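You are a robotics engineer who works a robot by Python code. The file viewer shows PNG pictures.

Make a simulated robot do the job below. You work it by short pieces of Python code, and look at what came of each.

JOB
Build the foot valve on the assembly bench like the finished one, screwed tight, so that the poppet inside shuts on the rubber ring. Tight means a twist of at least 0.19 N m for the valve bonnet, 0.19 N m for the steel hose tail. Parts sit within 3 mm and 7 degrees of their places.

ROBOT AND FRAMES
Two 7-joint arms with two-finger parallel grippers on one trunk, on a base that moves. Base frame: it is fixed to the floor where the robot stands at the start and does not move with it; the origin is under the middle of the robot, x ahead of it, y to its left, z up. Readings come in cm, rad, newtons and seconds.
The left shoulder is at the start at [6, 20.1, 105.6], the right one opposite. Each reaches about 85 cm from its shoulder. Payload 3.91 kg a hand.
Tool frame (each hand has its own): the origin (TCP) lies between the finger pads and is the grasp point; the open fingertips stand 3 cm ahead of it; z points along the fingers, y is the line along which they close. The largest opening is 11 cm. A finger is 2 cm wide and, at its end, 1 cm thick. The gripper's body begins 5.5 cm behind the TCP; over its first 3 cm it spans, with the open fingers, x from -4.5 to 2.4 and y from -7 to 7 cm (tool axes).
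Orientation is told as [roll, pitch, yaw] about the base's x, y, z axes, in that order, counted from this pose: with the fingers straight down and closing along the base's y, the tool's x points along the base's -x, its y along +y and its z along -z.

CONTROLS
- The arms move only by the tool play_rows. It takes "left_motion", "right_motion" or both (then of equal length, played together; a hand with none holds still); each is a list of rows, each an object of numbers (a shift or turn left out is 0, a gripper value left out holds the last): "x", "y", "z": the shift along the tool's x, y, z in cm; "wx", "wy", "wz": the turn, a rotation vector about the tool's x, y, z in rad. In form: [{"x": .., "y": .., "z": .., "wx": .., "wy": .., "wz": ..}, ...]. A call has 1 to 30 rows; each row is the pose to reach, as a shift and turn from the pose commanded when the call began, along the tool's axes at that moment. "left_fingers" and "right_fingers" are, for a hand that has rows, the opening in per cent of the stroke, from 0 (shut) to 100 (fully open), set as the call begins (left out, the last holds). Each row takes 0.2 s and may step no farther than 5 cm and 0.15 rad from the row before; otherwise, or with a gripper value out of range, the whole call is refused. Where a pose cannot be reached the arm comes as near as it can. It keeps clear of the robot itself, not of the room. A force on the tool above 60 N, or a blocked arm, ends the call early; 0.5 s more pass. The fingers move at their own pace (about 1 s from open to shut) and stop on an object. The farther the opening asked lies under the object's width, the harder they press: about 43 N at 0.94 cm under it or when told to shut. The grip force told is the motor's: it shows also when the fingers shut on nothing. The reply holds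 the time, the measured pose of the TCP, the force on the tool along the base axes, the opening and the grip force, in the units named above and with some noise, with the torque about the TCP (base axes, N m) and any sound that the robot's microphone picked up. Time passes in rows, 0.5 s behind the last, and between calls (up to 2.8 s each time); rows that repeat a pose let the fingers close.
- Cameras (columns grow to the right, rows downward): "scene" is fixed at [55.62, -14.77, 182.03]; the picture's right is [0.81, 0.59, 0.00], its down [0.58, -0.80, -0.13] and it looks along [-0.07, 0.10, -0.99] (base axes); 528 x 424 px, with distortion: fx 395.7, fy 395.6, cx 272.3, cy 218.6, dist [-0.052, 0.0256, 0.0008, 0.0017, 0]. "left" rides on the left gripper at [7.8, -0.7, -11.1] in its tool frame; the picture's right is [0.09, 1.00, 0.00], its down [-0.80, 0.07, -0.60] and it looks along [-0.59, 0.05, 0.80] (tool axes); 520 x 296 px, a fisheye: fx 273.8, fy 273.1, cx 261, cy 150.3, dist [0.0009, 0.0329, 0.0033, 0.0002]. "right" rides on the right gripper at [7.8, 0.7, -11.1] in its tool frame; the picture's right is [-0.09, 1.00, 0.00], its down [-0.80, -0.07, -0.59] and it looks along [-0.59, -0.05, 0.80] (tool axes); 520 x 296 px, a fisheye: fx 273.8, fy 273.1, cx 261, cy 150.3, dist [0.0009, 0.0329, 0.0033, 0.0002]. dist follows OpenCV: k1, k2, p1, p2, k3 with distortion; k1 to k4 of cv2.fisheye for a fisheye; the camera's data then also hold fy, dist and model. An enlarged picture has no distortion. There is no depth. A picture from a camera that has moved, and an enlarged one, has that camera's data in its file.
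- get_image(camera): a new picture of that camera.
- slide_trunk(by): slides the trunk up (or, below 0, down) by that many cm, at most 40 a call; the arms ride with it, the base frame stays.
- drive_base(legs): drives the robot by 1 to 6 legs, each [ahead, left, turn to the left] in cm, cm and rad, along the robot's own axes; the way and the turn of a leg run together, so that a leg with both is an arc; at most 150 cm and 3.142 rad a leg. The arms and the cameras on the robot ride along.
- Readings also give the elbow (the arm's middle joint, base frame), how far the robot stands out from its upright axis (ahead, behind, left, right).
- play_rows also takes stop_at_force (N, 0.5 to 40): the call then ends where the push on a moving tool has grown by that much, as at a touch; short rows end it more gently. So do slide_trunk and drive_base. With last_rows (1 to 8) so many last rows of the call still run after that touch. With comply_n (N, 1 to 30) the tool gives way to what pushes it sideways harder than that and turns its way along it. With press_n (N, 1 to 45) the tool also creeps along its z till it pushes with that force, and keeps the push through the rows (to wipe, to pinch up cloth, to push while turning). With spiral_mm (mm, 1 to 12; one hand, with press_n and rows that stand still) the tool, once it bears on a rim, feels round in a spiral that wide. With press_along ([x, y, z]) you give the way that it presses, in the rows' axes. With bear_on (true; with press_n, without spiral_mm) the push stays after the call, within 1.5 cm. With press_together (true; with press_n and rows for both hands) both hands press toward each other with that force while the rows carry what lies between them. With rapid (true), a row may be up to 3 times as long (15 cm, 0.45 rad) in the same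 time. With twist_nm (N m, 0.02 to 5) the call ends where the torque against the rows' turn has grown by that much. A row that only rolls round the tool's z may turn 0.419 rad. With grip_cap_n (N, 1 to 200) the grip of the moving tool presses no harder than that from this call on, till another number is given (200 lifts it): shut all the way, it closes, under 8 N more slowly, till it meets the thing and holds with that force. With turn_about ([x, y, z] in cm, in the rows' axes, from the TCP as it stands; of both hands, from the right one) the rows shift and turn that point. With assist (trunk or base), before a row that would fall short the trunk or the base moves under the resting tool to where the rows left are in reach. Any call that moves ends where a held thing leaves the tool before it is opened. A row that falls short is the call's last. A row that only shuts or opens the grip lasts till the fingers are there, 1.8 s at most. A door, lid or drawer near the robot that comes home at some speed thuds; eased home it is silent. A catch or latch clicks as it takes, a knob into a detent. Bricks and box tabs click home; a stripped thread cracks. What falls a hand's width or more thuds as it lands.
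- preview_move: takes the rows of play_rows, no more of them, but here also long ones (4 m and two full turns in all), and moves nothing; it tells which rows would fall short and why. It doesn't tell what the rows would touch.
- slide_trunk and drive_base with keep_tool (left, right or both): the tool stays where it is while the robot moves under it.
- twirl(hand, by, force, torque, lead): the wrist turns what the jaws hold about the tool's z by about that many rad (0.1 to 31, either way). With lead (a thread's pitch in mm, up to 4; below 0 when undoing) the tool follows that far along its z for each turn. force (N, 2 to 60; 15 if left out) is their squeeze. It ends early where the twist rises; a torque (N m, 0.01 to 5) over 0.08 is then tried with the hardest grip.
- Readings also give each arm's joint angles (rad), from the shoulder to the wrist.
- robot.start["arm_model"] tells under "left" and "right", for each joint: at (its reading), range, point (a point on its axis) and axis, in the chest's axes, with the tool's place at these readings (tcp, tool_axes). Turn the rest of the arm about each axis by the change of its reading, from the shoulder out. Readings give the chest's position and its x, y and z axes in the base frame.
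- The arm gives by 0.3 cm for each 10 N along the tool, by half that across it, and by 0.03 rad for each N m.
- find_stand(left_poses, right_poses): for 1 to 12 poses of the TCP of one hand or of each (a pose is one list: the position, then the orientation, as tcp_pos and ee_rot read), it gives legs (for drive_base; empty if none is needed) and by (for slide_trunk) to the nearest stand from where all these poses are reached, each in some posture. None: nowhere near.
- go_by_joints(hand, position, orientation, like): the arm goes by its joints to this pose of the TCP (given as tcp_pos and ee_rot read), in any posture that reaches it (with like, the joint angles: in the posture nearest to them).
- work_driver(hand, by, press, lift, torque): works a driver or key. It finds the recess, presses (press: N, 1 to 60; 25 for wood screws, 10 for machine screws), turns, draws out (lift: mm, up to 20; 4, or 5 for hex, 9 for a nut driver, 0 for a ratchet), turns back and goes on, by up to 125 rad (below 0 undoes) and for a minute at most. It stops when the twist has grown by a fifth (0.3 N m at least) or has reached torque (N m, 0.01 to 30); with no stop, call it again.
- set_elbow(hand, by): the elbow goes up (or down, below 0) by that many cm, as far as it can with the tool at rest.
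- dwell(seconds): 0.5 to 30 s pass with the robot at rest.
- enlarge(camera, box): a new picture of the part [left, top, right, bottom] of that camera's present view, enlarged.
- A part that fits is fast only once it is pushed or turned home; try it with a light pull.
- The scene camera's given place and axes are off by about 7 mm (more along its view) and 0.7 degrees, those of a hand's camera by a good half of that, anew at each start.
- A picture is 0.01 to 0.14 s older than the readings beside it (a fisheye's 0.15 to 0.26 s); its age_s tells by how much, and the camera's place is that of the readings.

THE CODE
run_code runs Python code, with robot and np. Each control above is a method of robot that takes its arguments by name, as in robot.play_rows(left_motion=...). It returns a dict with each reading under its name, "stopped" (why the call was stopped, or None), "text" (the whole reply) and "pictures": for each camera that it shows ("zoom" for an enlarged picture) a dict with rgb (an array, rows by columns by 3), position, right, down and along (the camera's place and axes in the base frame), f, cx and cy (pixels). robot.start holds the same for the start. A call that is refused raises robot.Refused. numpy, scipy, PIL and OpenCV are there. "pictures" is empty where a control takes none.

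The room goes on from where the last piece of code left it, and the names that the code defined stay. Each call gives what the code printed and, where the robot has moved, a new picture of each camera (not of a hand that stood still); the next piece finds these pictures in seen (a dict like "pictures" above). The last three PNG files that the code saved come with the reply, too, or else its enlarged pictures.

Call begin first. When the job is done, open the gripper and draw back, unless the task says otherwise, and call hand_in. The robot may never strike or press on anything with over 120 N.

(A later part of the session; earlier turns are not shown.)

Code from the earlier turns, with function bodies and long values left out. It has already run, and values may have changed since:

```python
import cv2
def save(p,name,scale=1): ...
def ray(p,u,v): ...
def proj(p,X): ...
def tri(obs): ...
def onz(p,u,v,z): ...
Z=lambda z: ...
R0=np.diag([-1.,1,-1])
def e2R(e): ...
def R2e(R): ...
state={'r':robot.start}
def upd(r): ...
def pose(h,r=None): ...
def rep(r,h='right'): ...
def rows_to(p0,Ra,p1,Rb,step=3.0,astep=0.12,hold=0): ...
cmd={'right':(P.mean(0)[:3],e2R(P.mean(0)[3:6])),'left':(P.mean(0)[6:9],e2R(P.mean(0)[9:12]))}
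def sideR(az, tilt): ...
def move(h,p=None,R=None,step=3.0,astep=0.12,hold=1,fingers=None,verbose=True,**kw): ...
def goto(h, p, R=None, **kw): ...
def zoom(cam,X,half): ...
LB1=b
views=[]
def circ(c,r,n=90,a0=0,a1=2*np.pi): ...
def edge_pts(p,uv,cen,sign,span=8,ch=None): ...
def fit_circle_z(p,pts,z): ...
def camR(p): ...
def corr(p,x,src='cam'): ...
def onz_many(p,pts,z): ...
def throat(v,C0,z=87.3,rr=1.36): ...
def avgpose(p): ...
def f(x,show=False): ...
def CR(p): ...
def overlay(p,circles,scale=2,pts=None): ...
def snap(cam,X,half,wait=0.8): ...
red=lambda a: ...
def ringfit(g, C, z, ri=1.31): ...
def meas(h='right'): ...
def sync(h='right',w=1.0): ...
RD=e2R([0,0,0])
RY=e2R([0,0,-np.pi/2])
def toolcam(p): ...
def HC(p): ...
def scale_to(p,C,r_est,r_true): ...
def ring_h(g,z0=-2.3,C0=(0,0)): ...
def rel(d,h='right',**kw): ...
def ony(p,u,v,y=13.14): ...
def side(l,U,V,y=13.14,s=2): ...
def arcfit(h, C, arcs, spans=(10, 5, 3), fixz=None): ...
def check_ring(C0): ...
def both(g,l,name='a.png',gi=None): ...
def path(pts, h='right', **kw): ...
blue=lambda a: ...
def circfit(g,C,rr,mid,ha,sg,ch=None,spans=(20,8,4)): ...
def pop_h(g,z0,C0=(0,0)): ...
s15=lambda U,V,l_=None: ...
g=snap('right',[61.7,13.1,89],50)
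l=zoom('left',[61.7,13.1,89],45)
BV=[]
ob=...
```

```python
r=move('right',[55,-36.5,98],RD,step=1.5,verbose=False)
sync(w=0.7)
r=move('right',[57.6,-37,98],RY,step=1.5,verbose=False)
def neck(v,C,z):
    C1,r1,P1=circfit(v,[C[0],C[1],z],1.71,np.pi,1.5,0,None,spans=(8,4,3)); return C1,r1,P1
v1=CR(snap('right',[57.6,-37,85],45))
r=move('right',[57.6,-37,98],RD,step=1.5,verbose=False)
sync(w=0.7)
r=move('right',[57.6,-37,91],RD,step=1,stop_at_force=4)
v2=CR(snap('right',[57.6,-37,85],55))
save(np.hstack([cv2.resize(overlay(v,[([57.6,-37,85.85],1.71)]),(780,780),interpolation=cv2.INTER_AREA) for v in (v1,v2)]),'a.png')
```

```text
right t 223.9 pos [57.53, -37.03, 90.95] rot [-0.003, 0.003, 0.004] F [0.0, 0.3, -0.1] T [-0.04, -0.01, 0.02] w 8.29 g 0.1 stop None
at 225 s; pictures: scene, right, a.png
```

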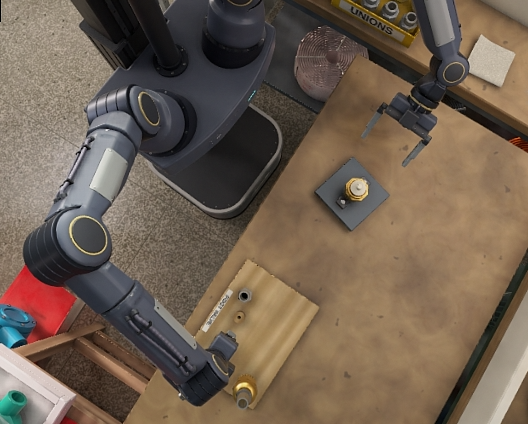

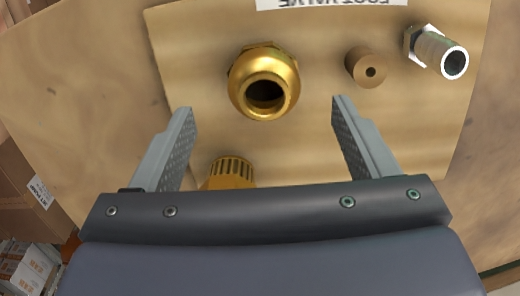

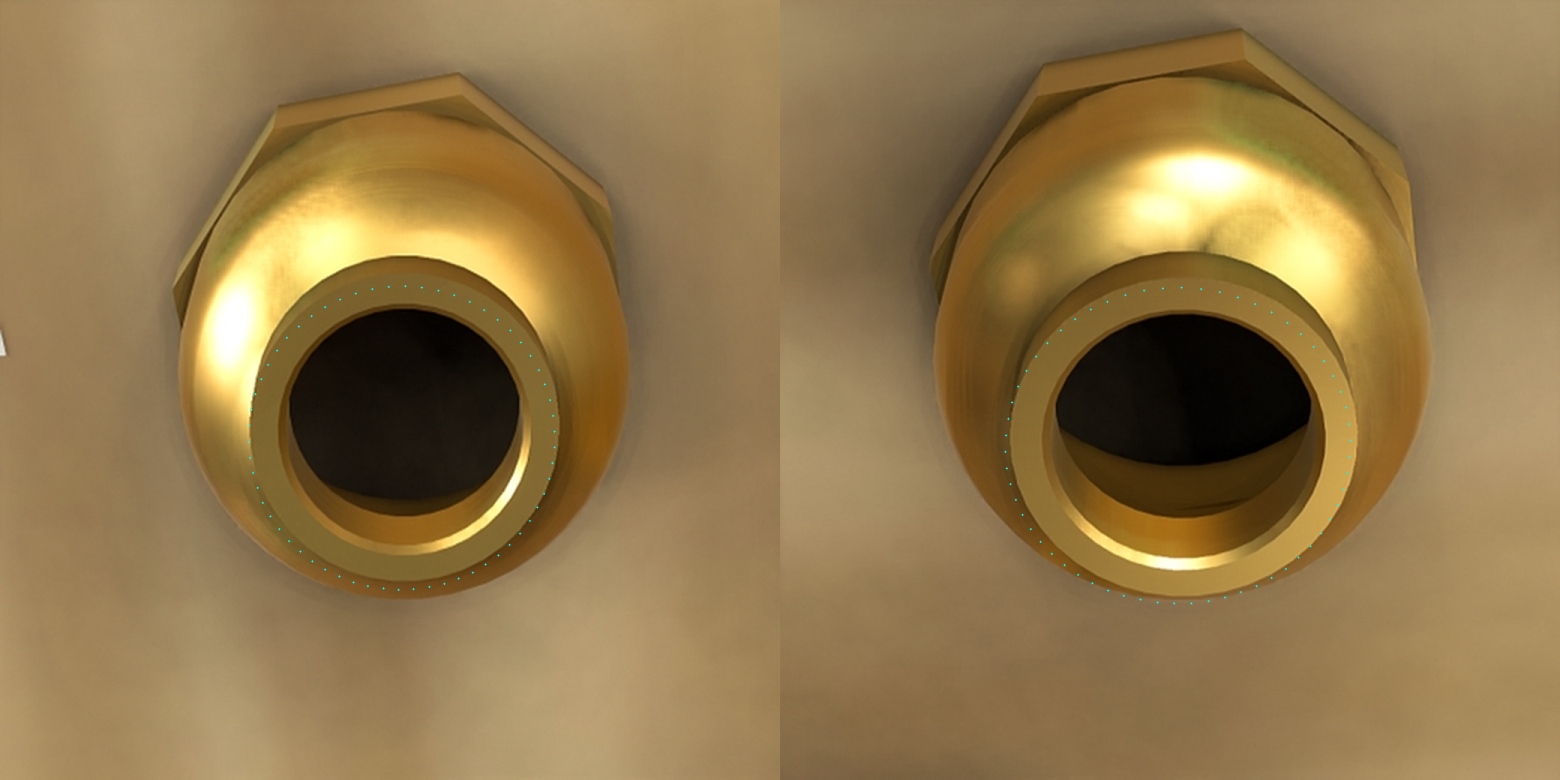

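```python
sync(w=0.7)
r=move('right',[57.62,-36.95,85.8],RD,step=0.5,stop_at_force=3,fingers=65)
narcs=[(0,1.725,np.pi,1.4,0),(0,1.725,0,1.4,0)]
def neck_h(g,C0,spans=(10,5,3)):
    h=HC(g); C,e,pts=arcfit(h,C0,narcs,spans=spans); return C,e,overlay(h,[(C,1.725),(C+[0,0,-3.2],2.7,'red')],pts=pts)
g=snap('right',[57.62,-36.95,84.5],70)
C,e,o=neck_h(g,[0,0,-0.15]); print(C,e,meas()[0]); save(o,'a.png')
```

```text
right t 227.3 pos [57.67, -36.8, 85.74] rot [0.002, 0.003, 0.004] F [-0.4, -0.4, -0.1] T [-0.01, 0.02, 0.01] w 7.17 g 0.0 stop None
[-0.074 -0.047 -0.05 ] 0.0031753461961588902 [ 57.711 -36.859  85.776]
at 228 s; pictures: scene, right, a.png
```

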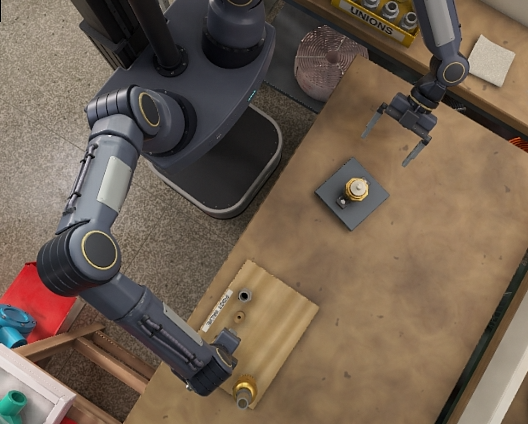

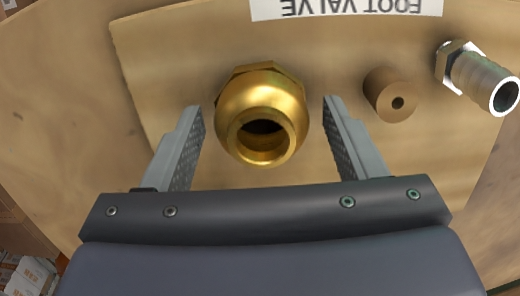

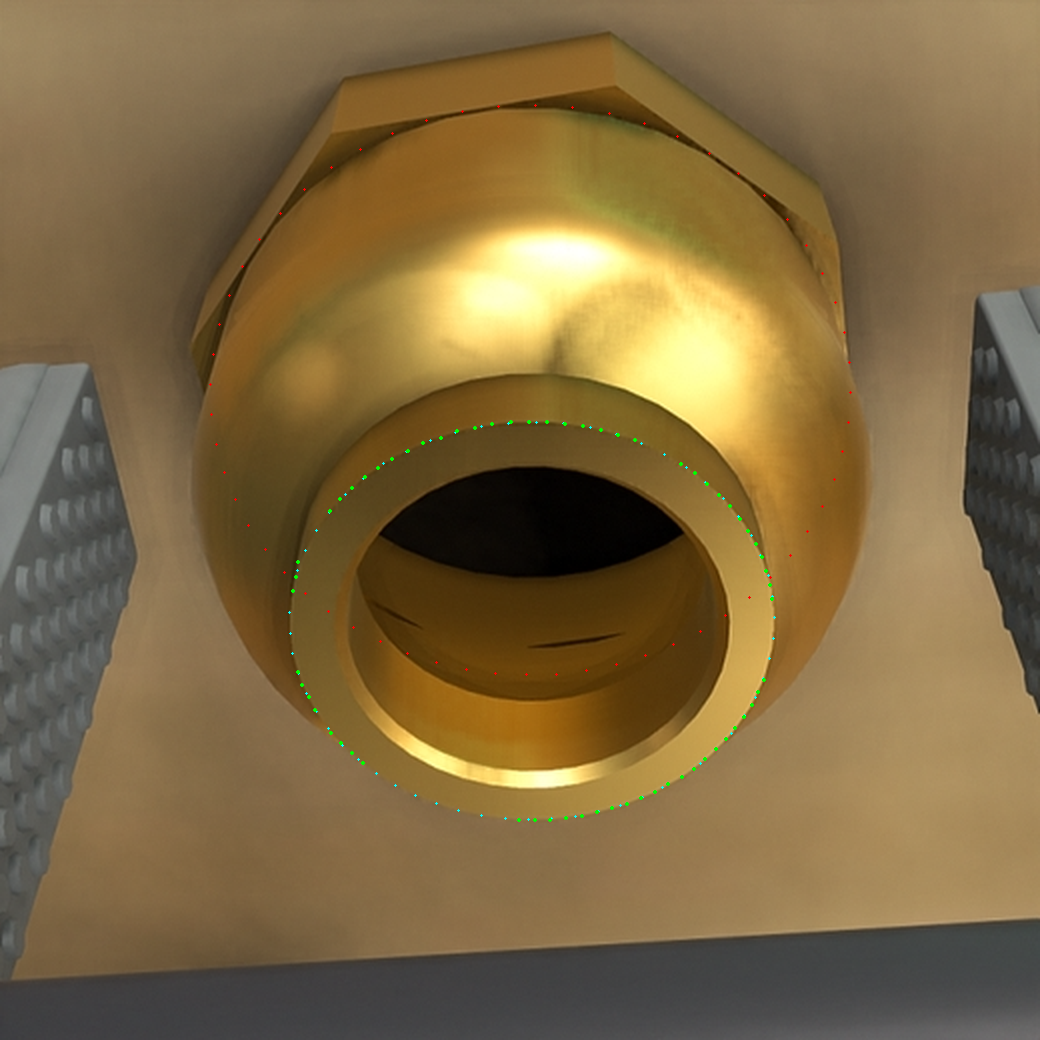

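```python
for i in range(4):
    r=rel([C[0],C[1],C[2]+0.08],verbose=False)
    g=snap('right',[57.62,-36.95,84.5],70); C,e,o=neck_h(g,[0,0,-0.08]); print(C,e,R2e(meas()[1]))
    if np.hypot(*C[:2])<0.05 and abs(C[2]+0.08)<0.1: break
r=rel([0,0,0],fingers=0,hold=8,grip_cap_n=25)
g=snap('right',[57.62,-36.95,84.5],70); C,e,o=neck_h(g,C); print(C,e,state['r']['right_mean force'])
r=rel([0,0,3],step=0.4)
g=snap('right',cmd['right'][0]+[0,0,-1.3],70); C,e,o=neck_h(g,C); print(C,e,state['r']['right_mean force']); save(o,'a.png'); Cbon=C
```

```text
[ 0.004  0.046 -0.077] 0.003184245966101784 [0.001 0.003 0.003]
right t 232.5 pos [57.57, -36.98, 85.75] rot [0.005, -0.003, -0.007] F [0.7, -0.2, -0.1] T [0.03, -0.05, -0.05] w 5.5 g 25.0 stop None
[ 0.064  0.013 -0.122] 0.003650178025935924 [0.85, 0.15, -0.25]
right t 235.3 pos [57.68, -36.99, 88.68] rot [0.005, -0.001, -0.005] F [0.0, -1.2, -2.2] T [0.01, -0.02, 0.01] w 5.5 g 24.9 stop None
[ 0.058  0.012 -0.113] 0.0036472371768710987 [0.16, -0.11, -2.19]
at 236 s; pictures: scene, right, a.png
```

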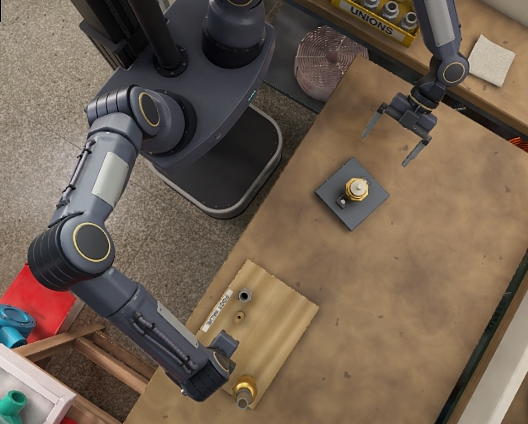

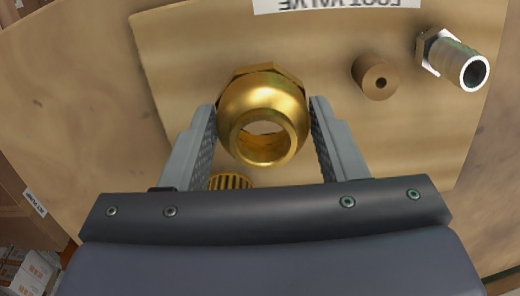

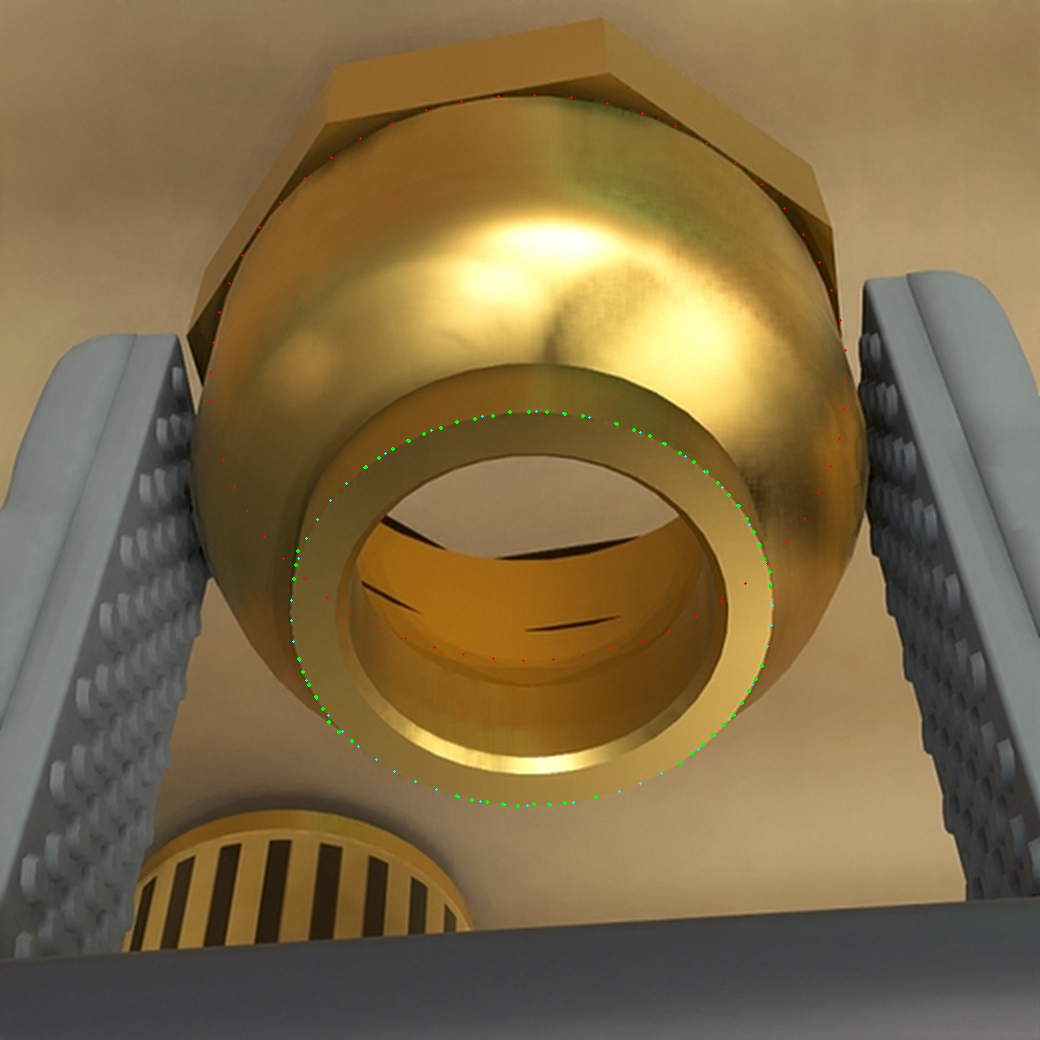

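```python
sync(w=0.7)
r=move('right',[57.6,-36.9,103],RD,step=1.5,verbose=False)
cmd['left']=pose('left')
RL2=sideR(-np.pi/2,np.radians(32))
r=move('left',[61.7,27.5,90.5],RL2,step=1,astep=0.05)
r=move('right',[61.65,13.14,103],RD,step=2,verbose=False)
sync(w=0.7)
r=move('right',[61.65,13.14,96.3],RD,step=0.8,stop_at_force=3)
g=snap('right',[61.7,13.1,91],70); l=zoom('left',[61.7,13.1,91.5],50)
both(g,l); print(neck_h(g,Cbon)[:2], R2e(meas()[1]))
```

```text
left t 239.9 pos [61.72, 27.47, 90.49] rot [0.003, -1.012, -1.573] F [0.5, -0.4, -0.6] T [-0.02, 0.02, 0.0] w 11.0 g 0.0 stop None
right t 249.7 pos [61.59, 13.03, 96.39] rot [0.0, 0.001, 0.001] F [0.1, -0.2, -1.8] T [-0.02, -0.01, 0.01] w 5.5 g 25.1 stop None
(array([ 0.058,  0.013, -0.113]), np.float64(0.0034405385409010947)) [-0.    -0.     0.001]
at 250 s; pictures: scene, right, left, a.png
```

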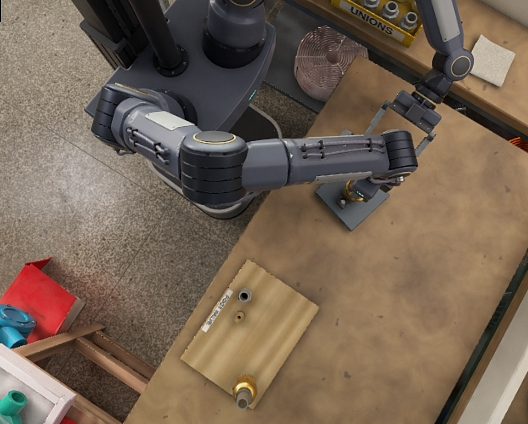

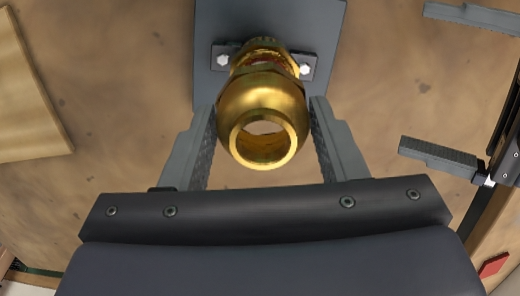

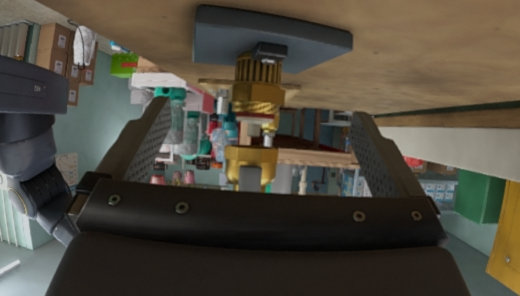

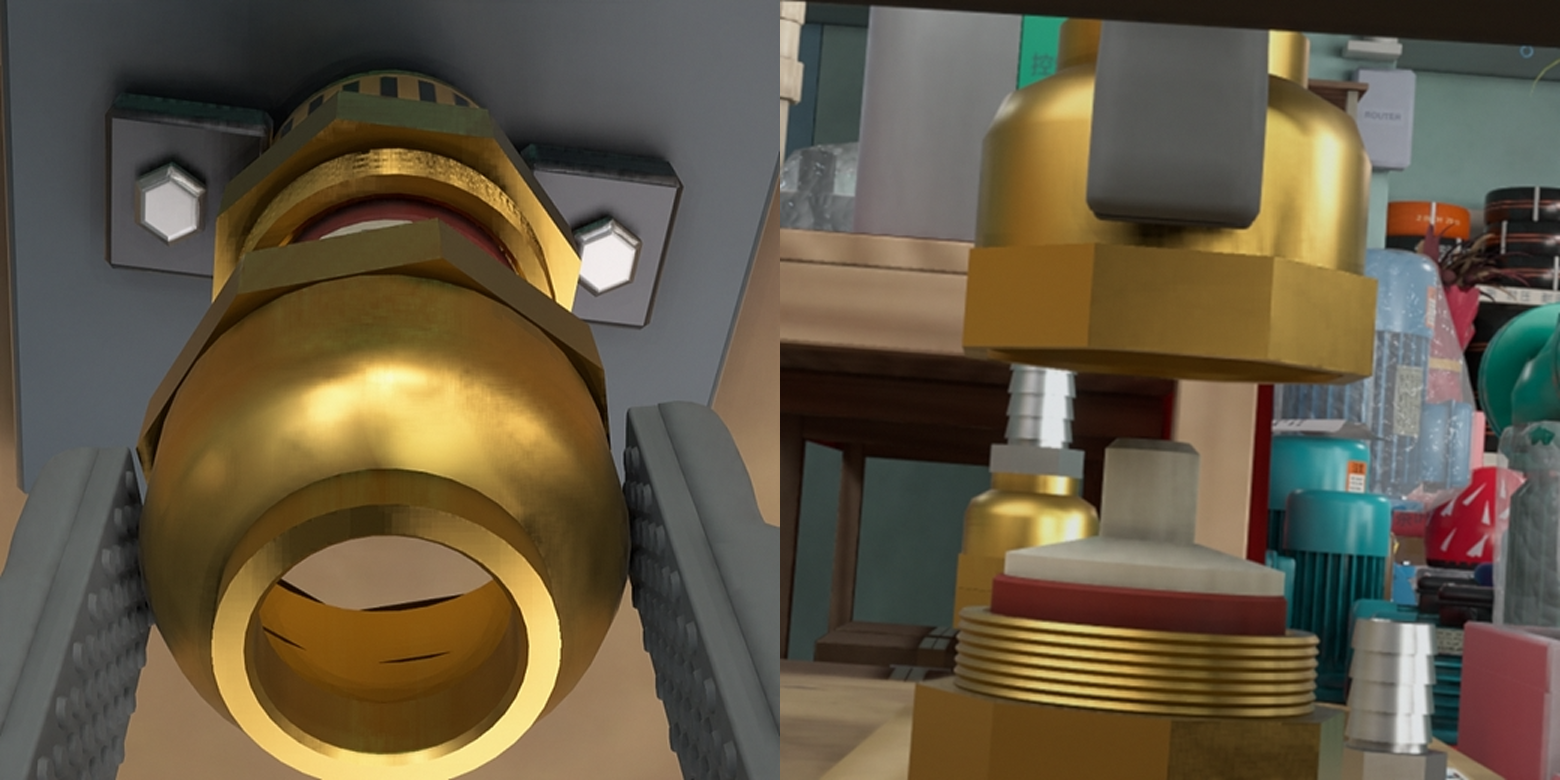

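```python
for nm,A,Bq,y in [('oct',(966,300),(1374,327),13.14),('octb',(963,346),(1372,374),13.14),('waist',(979,200),(1369,222),13.14),('thread',(957,650),(1317,673),13.14),('bodyoct',(913,720),(1346,745),13.14),('finger',(1090,150),(1263,160),16.5),('knob',(1103,490),(1197,496),13.14)]:
    a,b=side(l,A[0]-780,A[1],y,1.5),side(l,Bq[0]-780,Bq[1],y,1.5); print(nm,(a+b)/2,np.linalg.norm(a-b),(b-a)/np.linalg.norm(a-b))
h=HC(g); C,e,pts=arcfit(h,[0.1,0.05,-8.55],[(0.3,2.365,np.pi,0.9,0)],spans=(8,4,3),fixz=True); print(C,e)
C,e,pts=arcfit(h,C,[(0.3,2.365,np.pi,1.0,0)],spans=(4,3)); print(C,e)
save(overlay(h,[(C+[0,0,.3],2.365)],pts=pts),'a.png')
```

```text
oct [61.726 13.14  92.505] 5.577315564874122 [-1.     0.     0.003]
octb [61.715 13.14  91.868] 5.581782711948513 [-1.     0.     0.001]
waist [61.769 13.14  93.915] 5.349504325840985 [-1.    0.    0.01]
thread [61.835 13.14  87.777] 4.858304223206839 [-1.     0.     0.013]
bodyoct [61.872 13.14  86.826] 5.826865340735634 [-1.     0.     0.021]
finger [61.714 16.5   94.115] 2.0944901528341475 [-1.     0.     0.007]
knob [61.811 13.14  90.048] 1.276491889495696 [-1.     0.     0.009]
[ 0.149  0.147 -8.55 ] 0.004807868528829307
[ 0.117  0.15  -8.435] 0.0020404177551829328
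at 250 s; pictures: a.png
```

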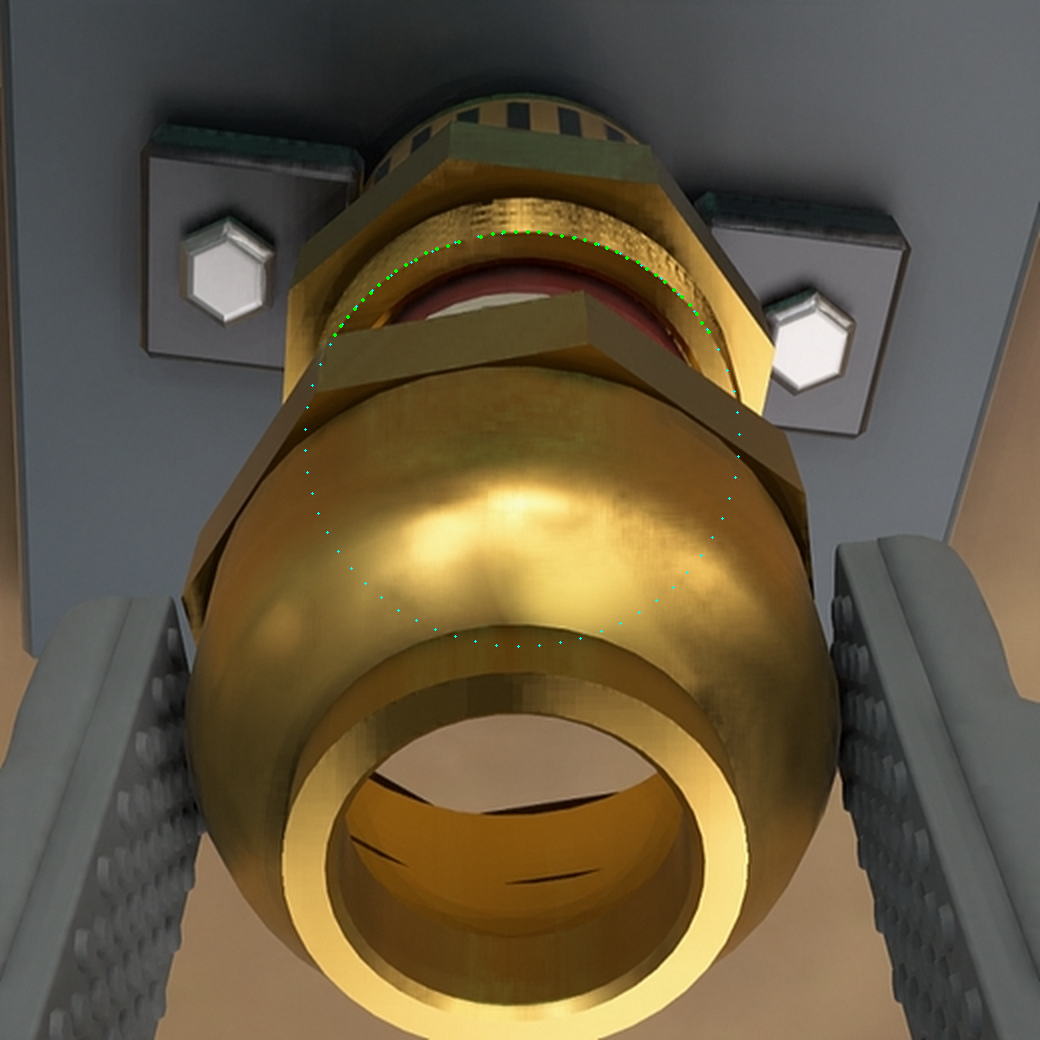

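```python
r=rel([0.07,0.14,0],verbose=False)
r=rel([0,0,-3.1],step=0.25,stop_at_force=3)
g=snap('right',[61.7,13.1,89],70); l=zoom('left',[61.7,13.1,89.5],50)
both(g,l); print(neck_h(g,Cbon)[:2], meas()[0],R2e(meas()[1]))
```

```text
right t 254.2 pos [61.74, 13.19, 93.15] rot [0.0, 0.001, 0.001] F [-0.7, 0.1, -1.4] T [-0.01, -0.01, -0.02] w 5.5 g 24.6 stop None
(array([ 0.065,  0.014, -0.121]), np.float64(0.0036131886375753153)) [61.771 13.159 93.156] [-0.001 -0.     0.002]
at 255 s; pictures: scene, right, a.png
```

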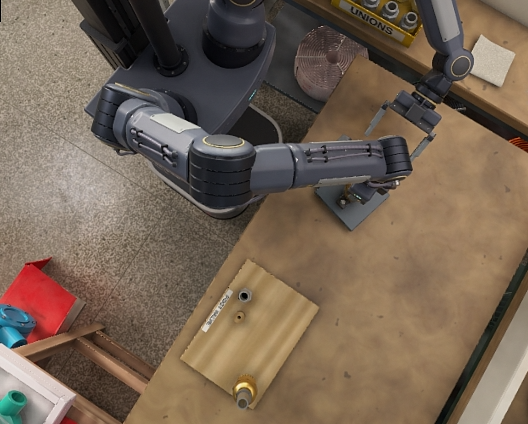

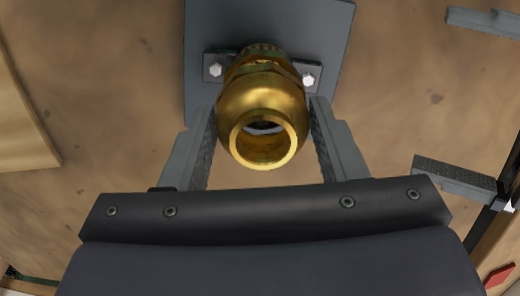

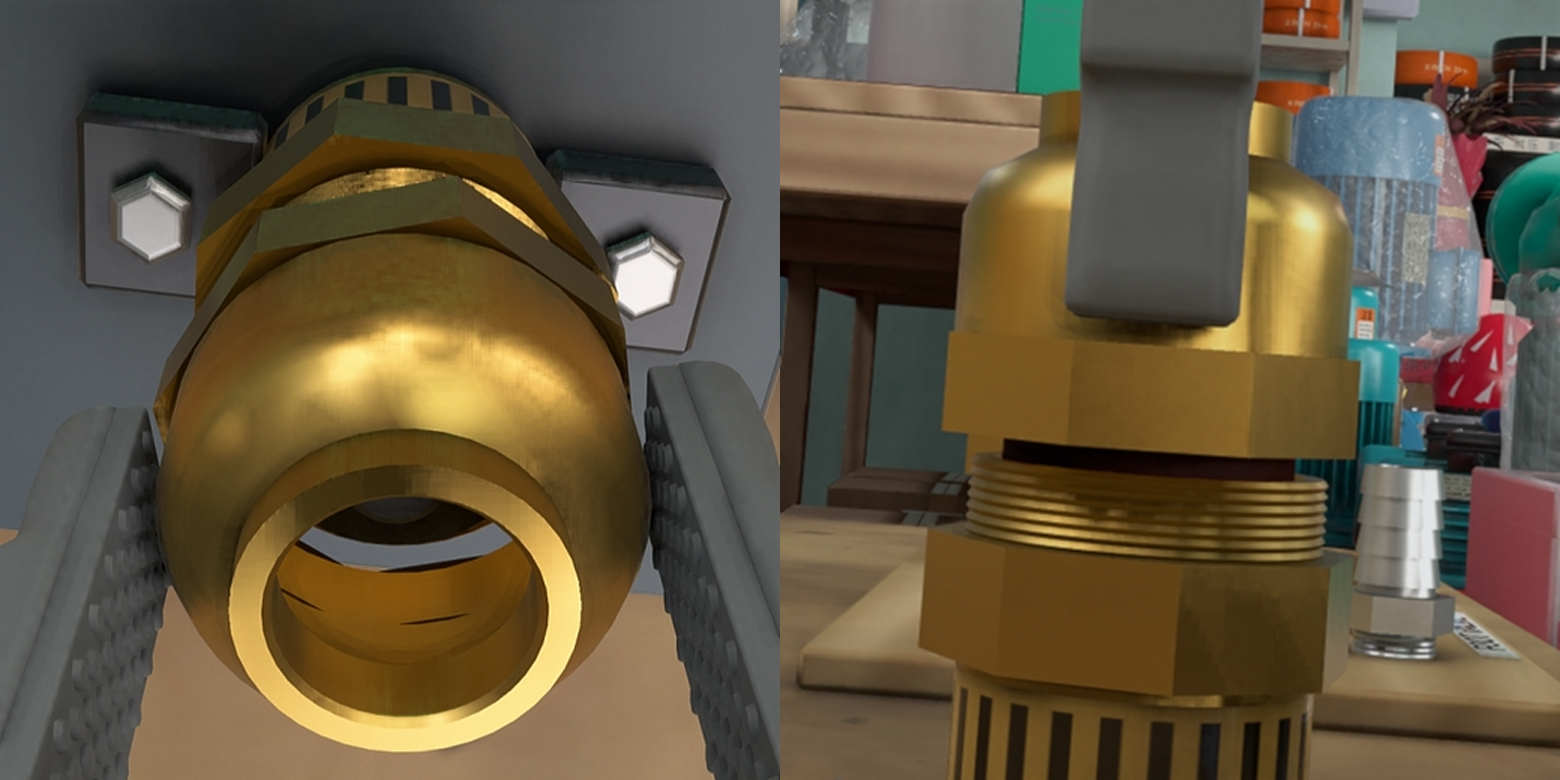

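```python
for nm,A,Bq,y in [('oct',(946,380),(1357,408),13.14),('waist',(957,290),(1349,314),13.14),('thread',(967,490),(1327,514),13.14),('finger',(1068,260),(1243,270),16.5)]:
    a,b=side(l,A[0]-780,A[1],y,1.5),side(l,Bq[0]-780,Bq[1],y,1.5); print(nm,(a+b)/2,np.linalg.norm(a-b))
# body octagon top corners: reference view (ring stage, known centre) against this view
v0=CR(views[0]); c0=fit_circle_z(v0,views[0]['pts'],87.8)[0]
for z in (87.1,87.15,87.2):
    print(z,[np.round(onz(v0,q[0]/2-.25,q[1]/2-.25,z)[:2]-c0[:2],3) for q in [(421,152),(749,191),(173,353),(926,436),(160,640),(865,717)]])
h=HC(g)
for z in (-5.95,-6.05): print([onz(h,q[0]/1.5-.17,q[1]/1.5-.17,z) for q in [(331,134),(522,158),(196,245)]])
```

```text
oct [61.889 13.14  89.296] 5.613635383408931
waist [61.956 13.14  90.547] 5.371764046314143
thread [61.842 13.14  87.836] 4.895848714222345
finger [61.863 16.5   90.912] 2.1142988573162644
87.1 [array([-2.888, -0.526]), array([-2.429,  1.665]), array([-1.666, -2.411]), array([-0.572,  2.878]), array([ 0.521, -2.865]), array([1.656, 2.43 ])]
87.15 [array([-2.903, -0.524]), array([-2.445,  1.662]), array([-1.685, -2.403]), array([-0.593,  2.871]), array([ 0.497, -2.856]), array([1.629, 2.425])]
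87.2 [array([-2.917, -0.521]), array([-2.461,  1.658]), array([-1.703, -2.396]), array([-0.614,  2.864]), array([ 0.473, -2.847]), array([1.602, 2.419])]
[array([-2.936, -0.561, -5.95 ]), array([-2.446,  1.695, -5.95 ]), array([-1.741, -2.4  , -5.95 ])]
[array([-2.907, -0.568, -6.05 ]), array([-2.413,  1.701, -6.05 ]), array([-1.705, -2.417, -6.05 ])]
at 255 s; pictures: none, as the robot has not moved
```

```python
r=path([[-0.10,0.0,0]]*2+[[-0.10,0,-0.05*i] for i in range(1,24)],stop_at_force=3)
g=snap('right',[61.7,13.1,89],70); l=zoom('left',[61.7,13.1,89.5],50); print(state['r']['right_mean force'])
both(g,l); print(neck_h(g,Cbon)[:2], meas()[0],R2e(meas()[1]))
```

```text
right t 259.6 pos [61.61, 13.11, 92.34] rot [0.0, 0.001, 0.001] F [-2.3, -0.1, -1.3] T [0.05, 0.13, -0.01] w 5.5 g 24.6 stop stopped in row 20 (right hand): the force on the tool changed by as much as was asked; the commanded pose now lies on the row's line, as far along as the tool got
[-1.87, -0.37, -1.3]
(array([ 0.037, -0.002, -0.123]), np.float64(0.0035673998131499074)) [61.592 13.086 92.341] [0.001 0.002 0.001]
at 260 s; pictures: scene, right, a.png
```

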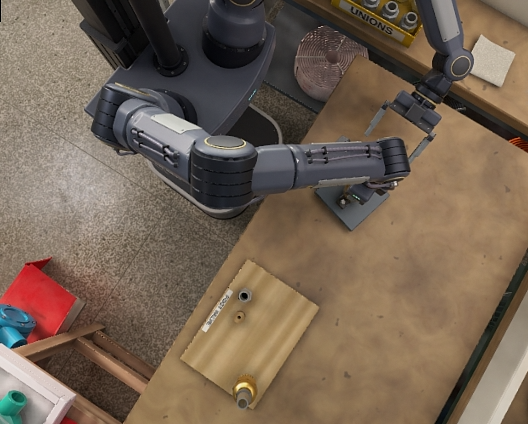

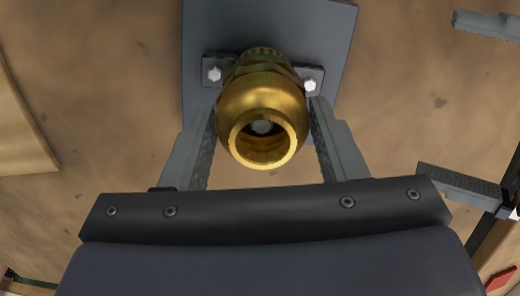

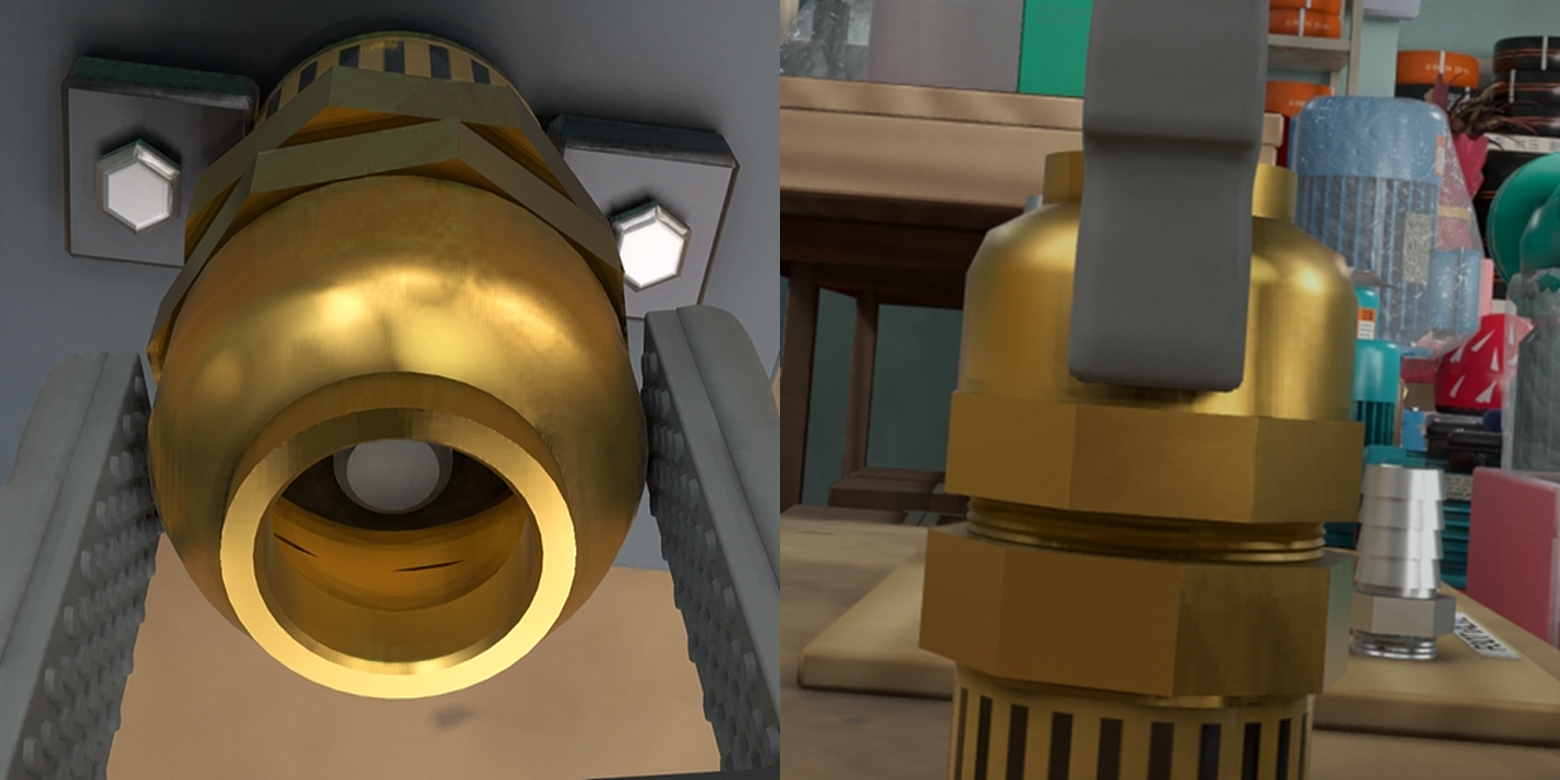

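```python
def turn(ang,n,h='right',shift=(0,0,0),lead=0.0,**kw):
    rows=[dict(x=shift[0],y=shift[1],z=shift[2]+lead*ang*(i+1)/n/(2*np.pi),wz=ang*(i+1)/n) for i in range(n)]
    r=upd(robot.play_rows(**{h+'_motion':rows},**kw)); cmd[h]=pose(h,r); rep(r,h)
    ex=[s for s in r['text'].split('\n') if not s.startswith(('left_','right_','clock','trunk','robot x','stands','chest'))]
    print('   ',ex)
    return r
def look(name='a.png',zc=89.5):
    upd(robot.dwell(seconds=0.8)); print('mean F',state['r']['right_mean force'],'T',state['r']['right_wrist_torque'],'pos',meas()[0])
    g=snap('right',cmd['right'][0]+[0,0,-3],70,wait=0); l=zoom('left',[61.7,13.1,zc],50); both(g,l,name); return g,l
r=turn(1.7,17,press_n=5,twist_nm=0.15)
g,l=look()
```

```text
right t 264.3 pos [61.69, 13.24, 92.26] rot [-0.001, 0.001, -1.699] F [0.0, 0.7, 3.0] T [0.0, 0.08, 0.05] w 5.5 g 25.2 stop None
    ["right joints allow a turn about the tool's z of: [1.396, -5.76]"]
mean F [0.02, 0.34, 3.41] T [0.01, 0.03, 0.01] pos [61.728 13.23  92.369]
at 265 s; pictures: scene, right, a.png
```

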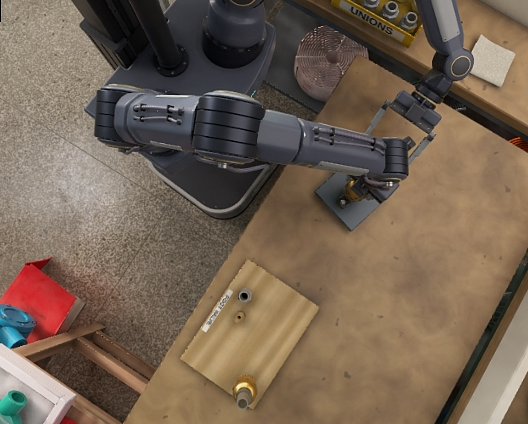

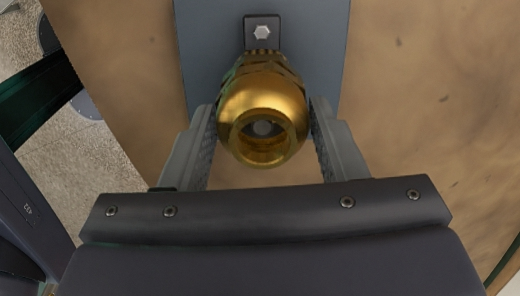

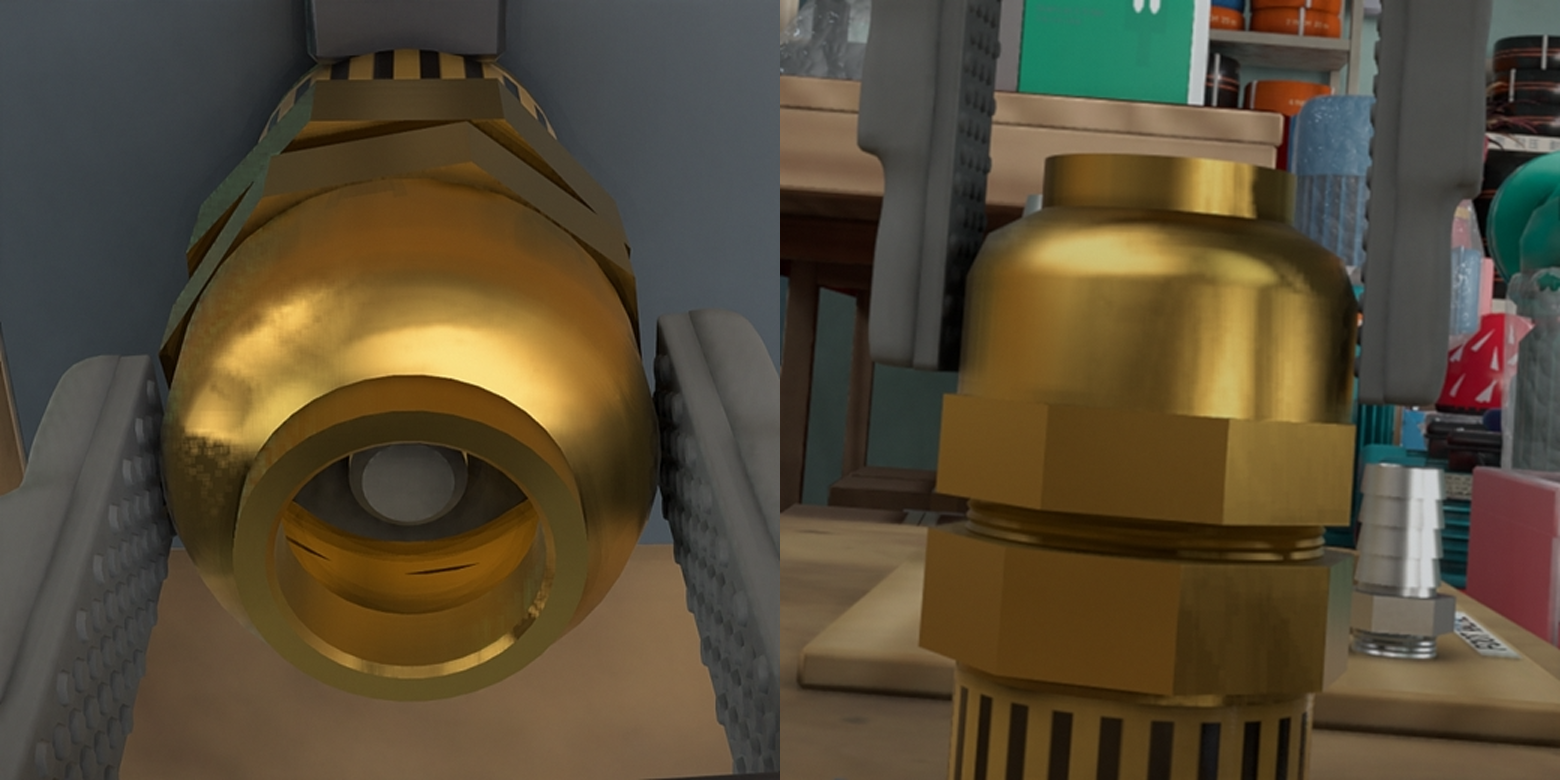

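```python
def tw(**kw):
    r=upd(robot.twirl(hand='right',**kw)); cmd['right']=pose('right',r); rep(r)
    print('   ',[s for s in r['text'].split('\n') if not s.startswith(('left_','right_','clock','trunk','robot x','stands','chest'))]); return r
r=tw(by=8,force=20,lead=1.5)
g,l=look()
```

```text
right t 300.4 pos [61.57, 13.18, 92.01] rot [-0.013, 0.007, -0.276] F [0.4, 0.5, -0.6] T [-0.01, 0.0, 0.04] w 7.01 g 0.0 stop None
    ['fingers rolled: 7.994', 'strokes: 4']
mean F [0.06, 0.07, 0.03] T [0.01, 0.03, 0.02] pos [61.609 13.14  91.999]
at 301 s; pictures: scene, right, a.png
```

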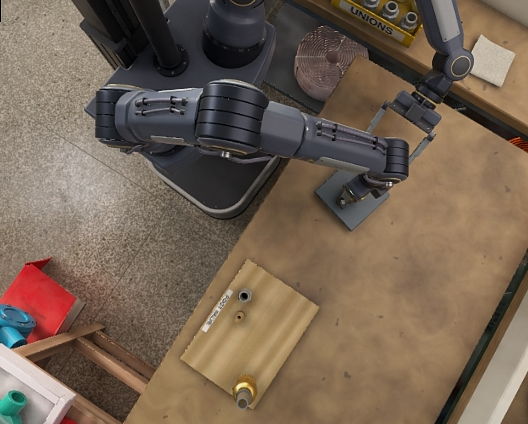

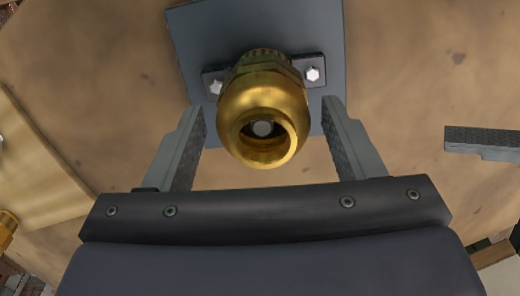

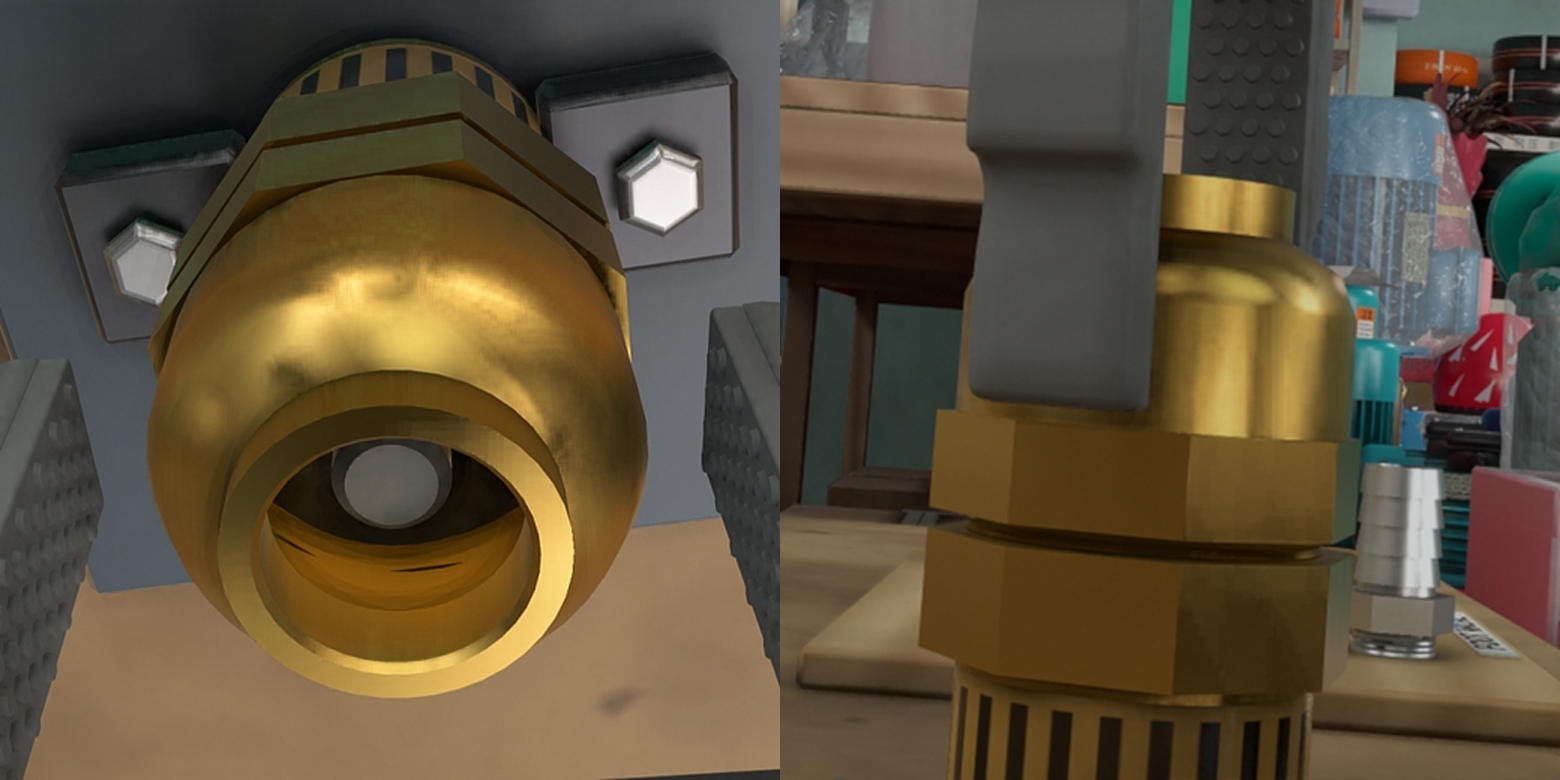

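```python
def centre(fit,zt,yaw=None,tol=0.05,n=3,X=-1.3,half=70):
    for i in range(n+1):
        g=snap('right',cmd['right'][0]+[0,0,X],half); C,e,o=fit(g,[0,0,zt]); p,R=meas(); eul=R2e(R); print('in hand',C,round(e,4),eul)
        if i==n or (np.hypot(*C[:2])<tol and abs(C[2]-zt)<0.1 and np.hypot(*eul[:2])<0.005): break
        assert e<0.015 and np.hypot(*C[:2])<0.6
        cmd['right']=(p,R); T=p+R@R0@C
        move('right',T-[0,0,zt],e2R([0,0,eul[2] if yaw is None else yaw]),verbose=False,step=0.3)
    return C,o
C,o=centre(neck_h,-0.12)
r=tw(by=12,force=20,lead=1.7)
g,l=look()
```

```text
in hand [-0.015  0.009 -0.089] 0.0068 [-0.012  0.007 -0.276]
in hand [-0.021 -0.067 -0.163] 0.0004 [-0.001 -0.004 -0.276]
in hand [-0.012  0.05  -0.055] 0.0033 [ 0.    -0.004 -0.276]
in hand [ 0.011 -0.035 -0.042] 0.0006 [ 0.004  0.004 -0.276]
right t 358.8 pos [61.57, 13.13, 92.08] rot [-0.001, 0.009, 1.697] F [0.0, -0.6, -0.5] T [0.04, -0.01, 0.01] w 6.92 g 0.1 stop it turns too hard, or the strokes slip, at about 1.15 N m
    ['fingers rolled: 9.529', 'strokes: 7', 'stopped: it turns too hard, or the strokes slip, at about 1.15 N m']
mean F [-0.19, 0.36, -0.04] T [0.03, -0.04, 0.03] pos [61.622 13.099 92.021]
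at 360 s; pictures: scene, right, a.png
```

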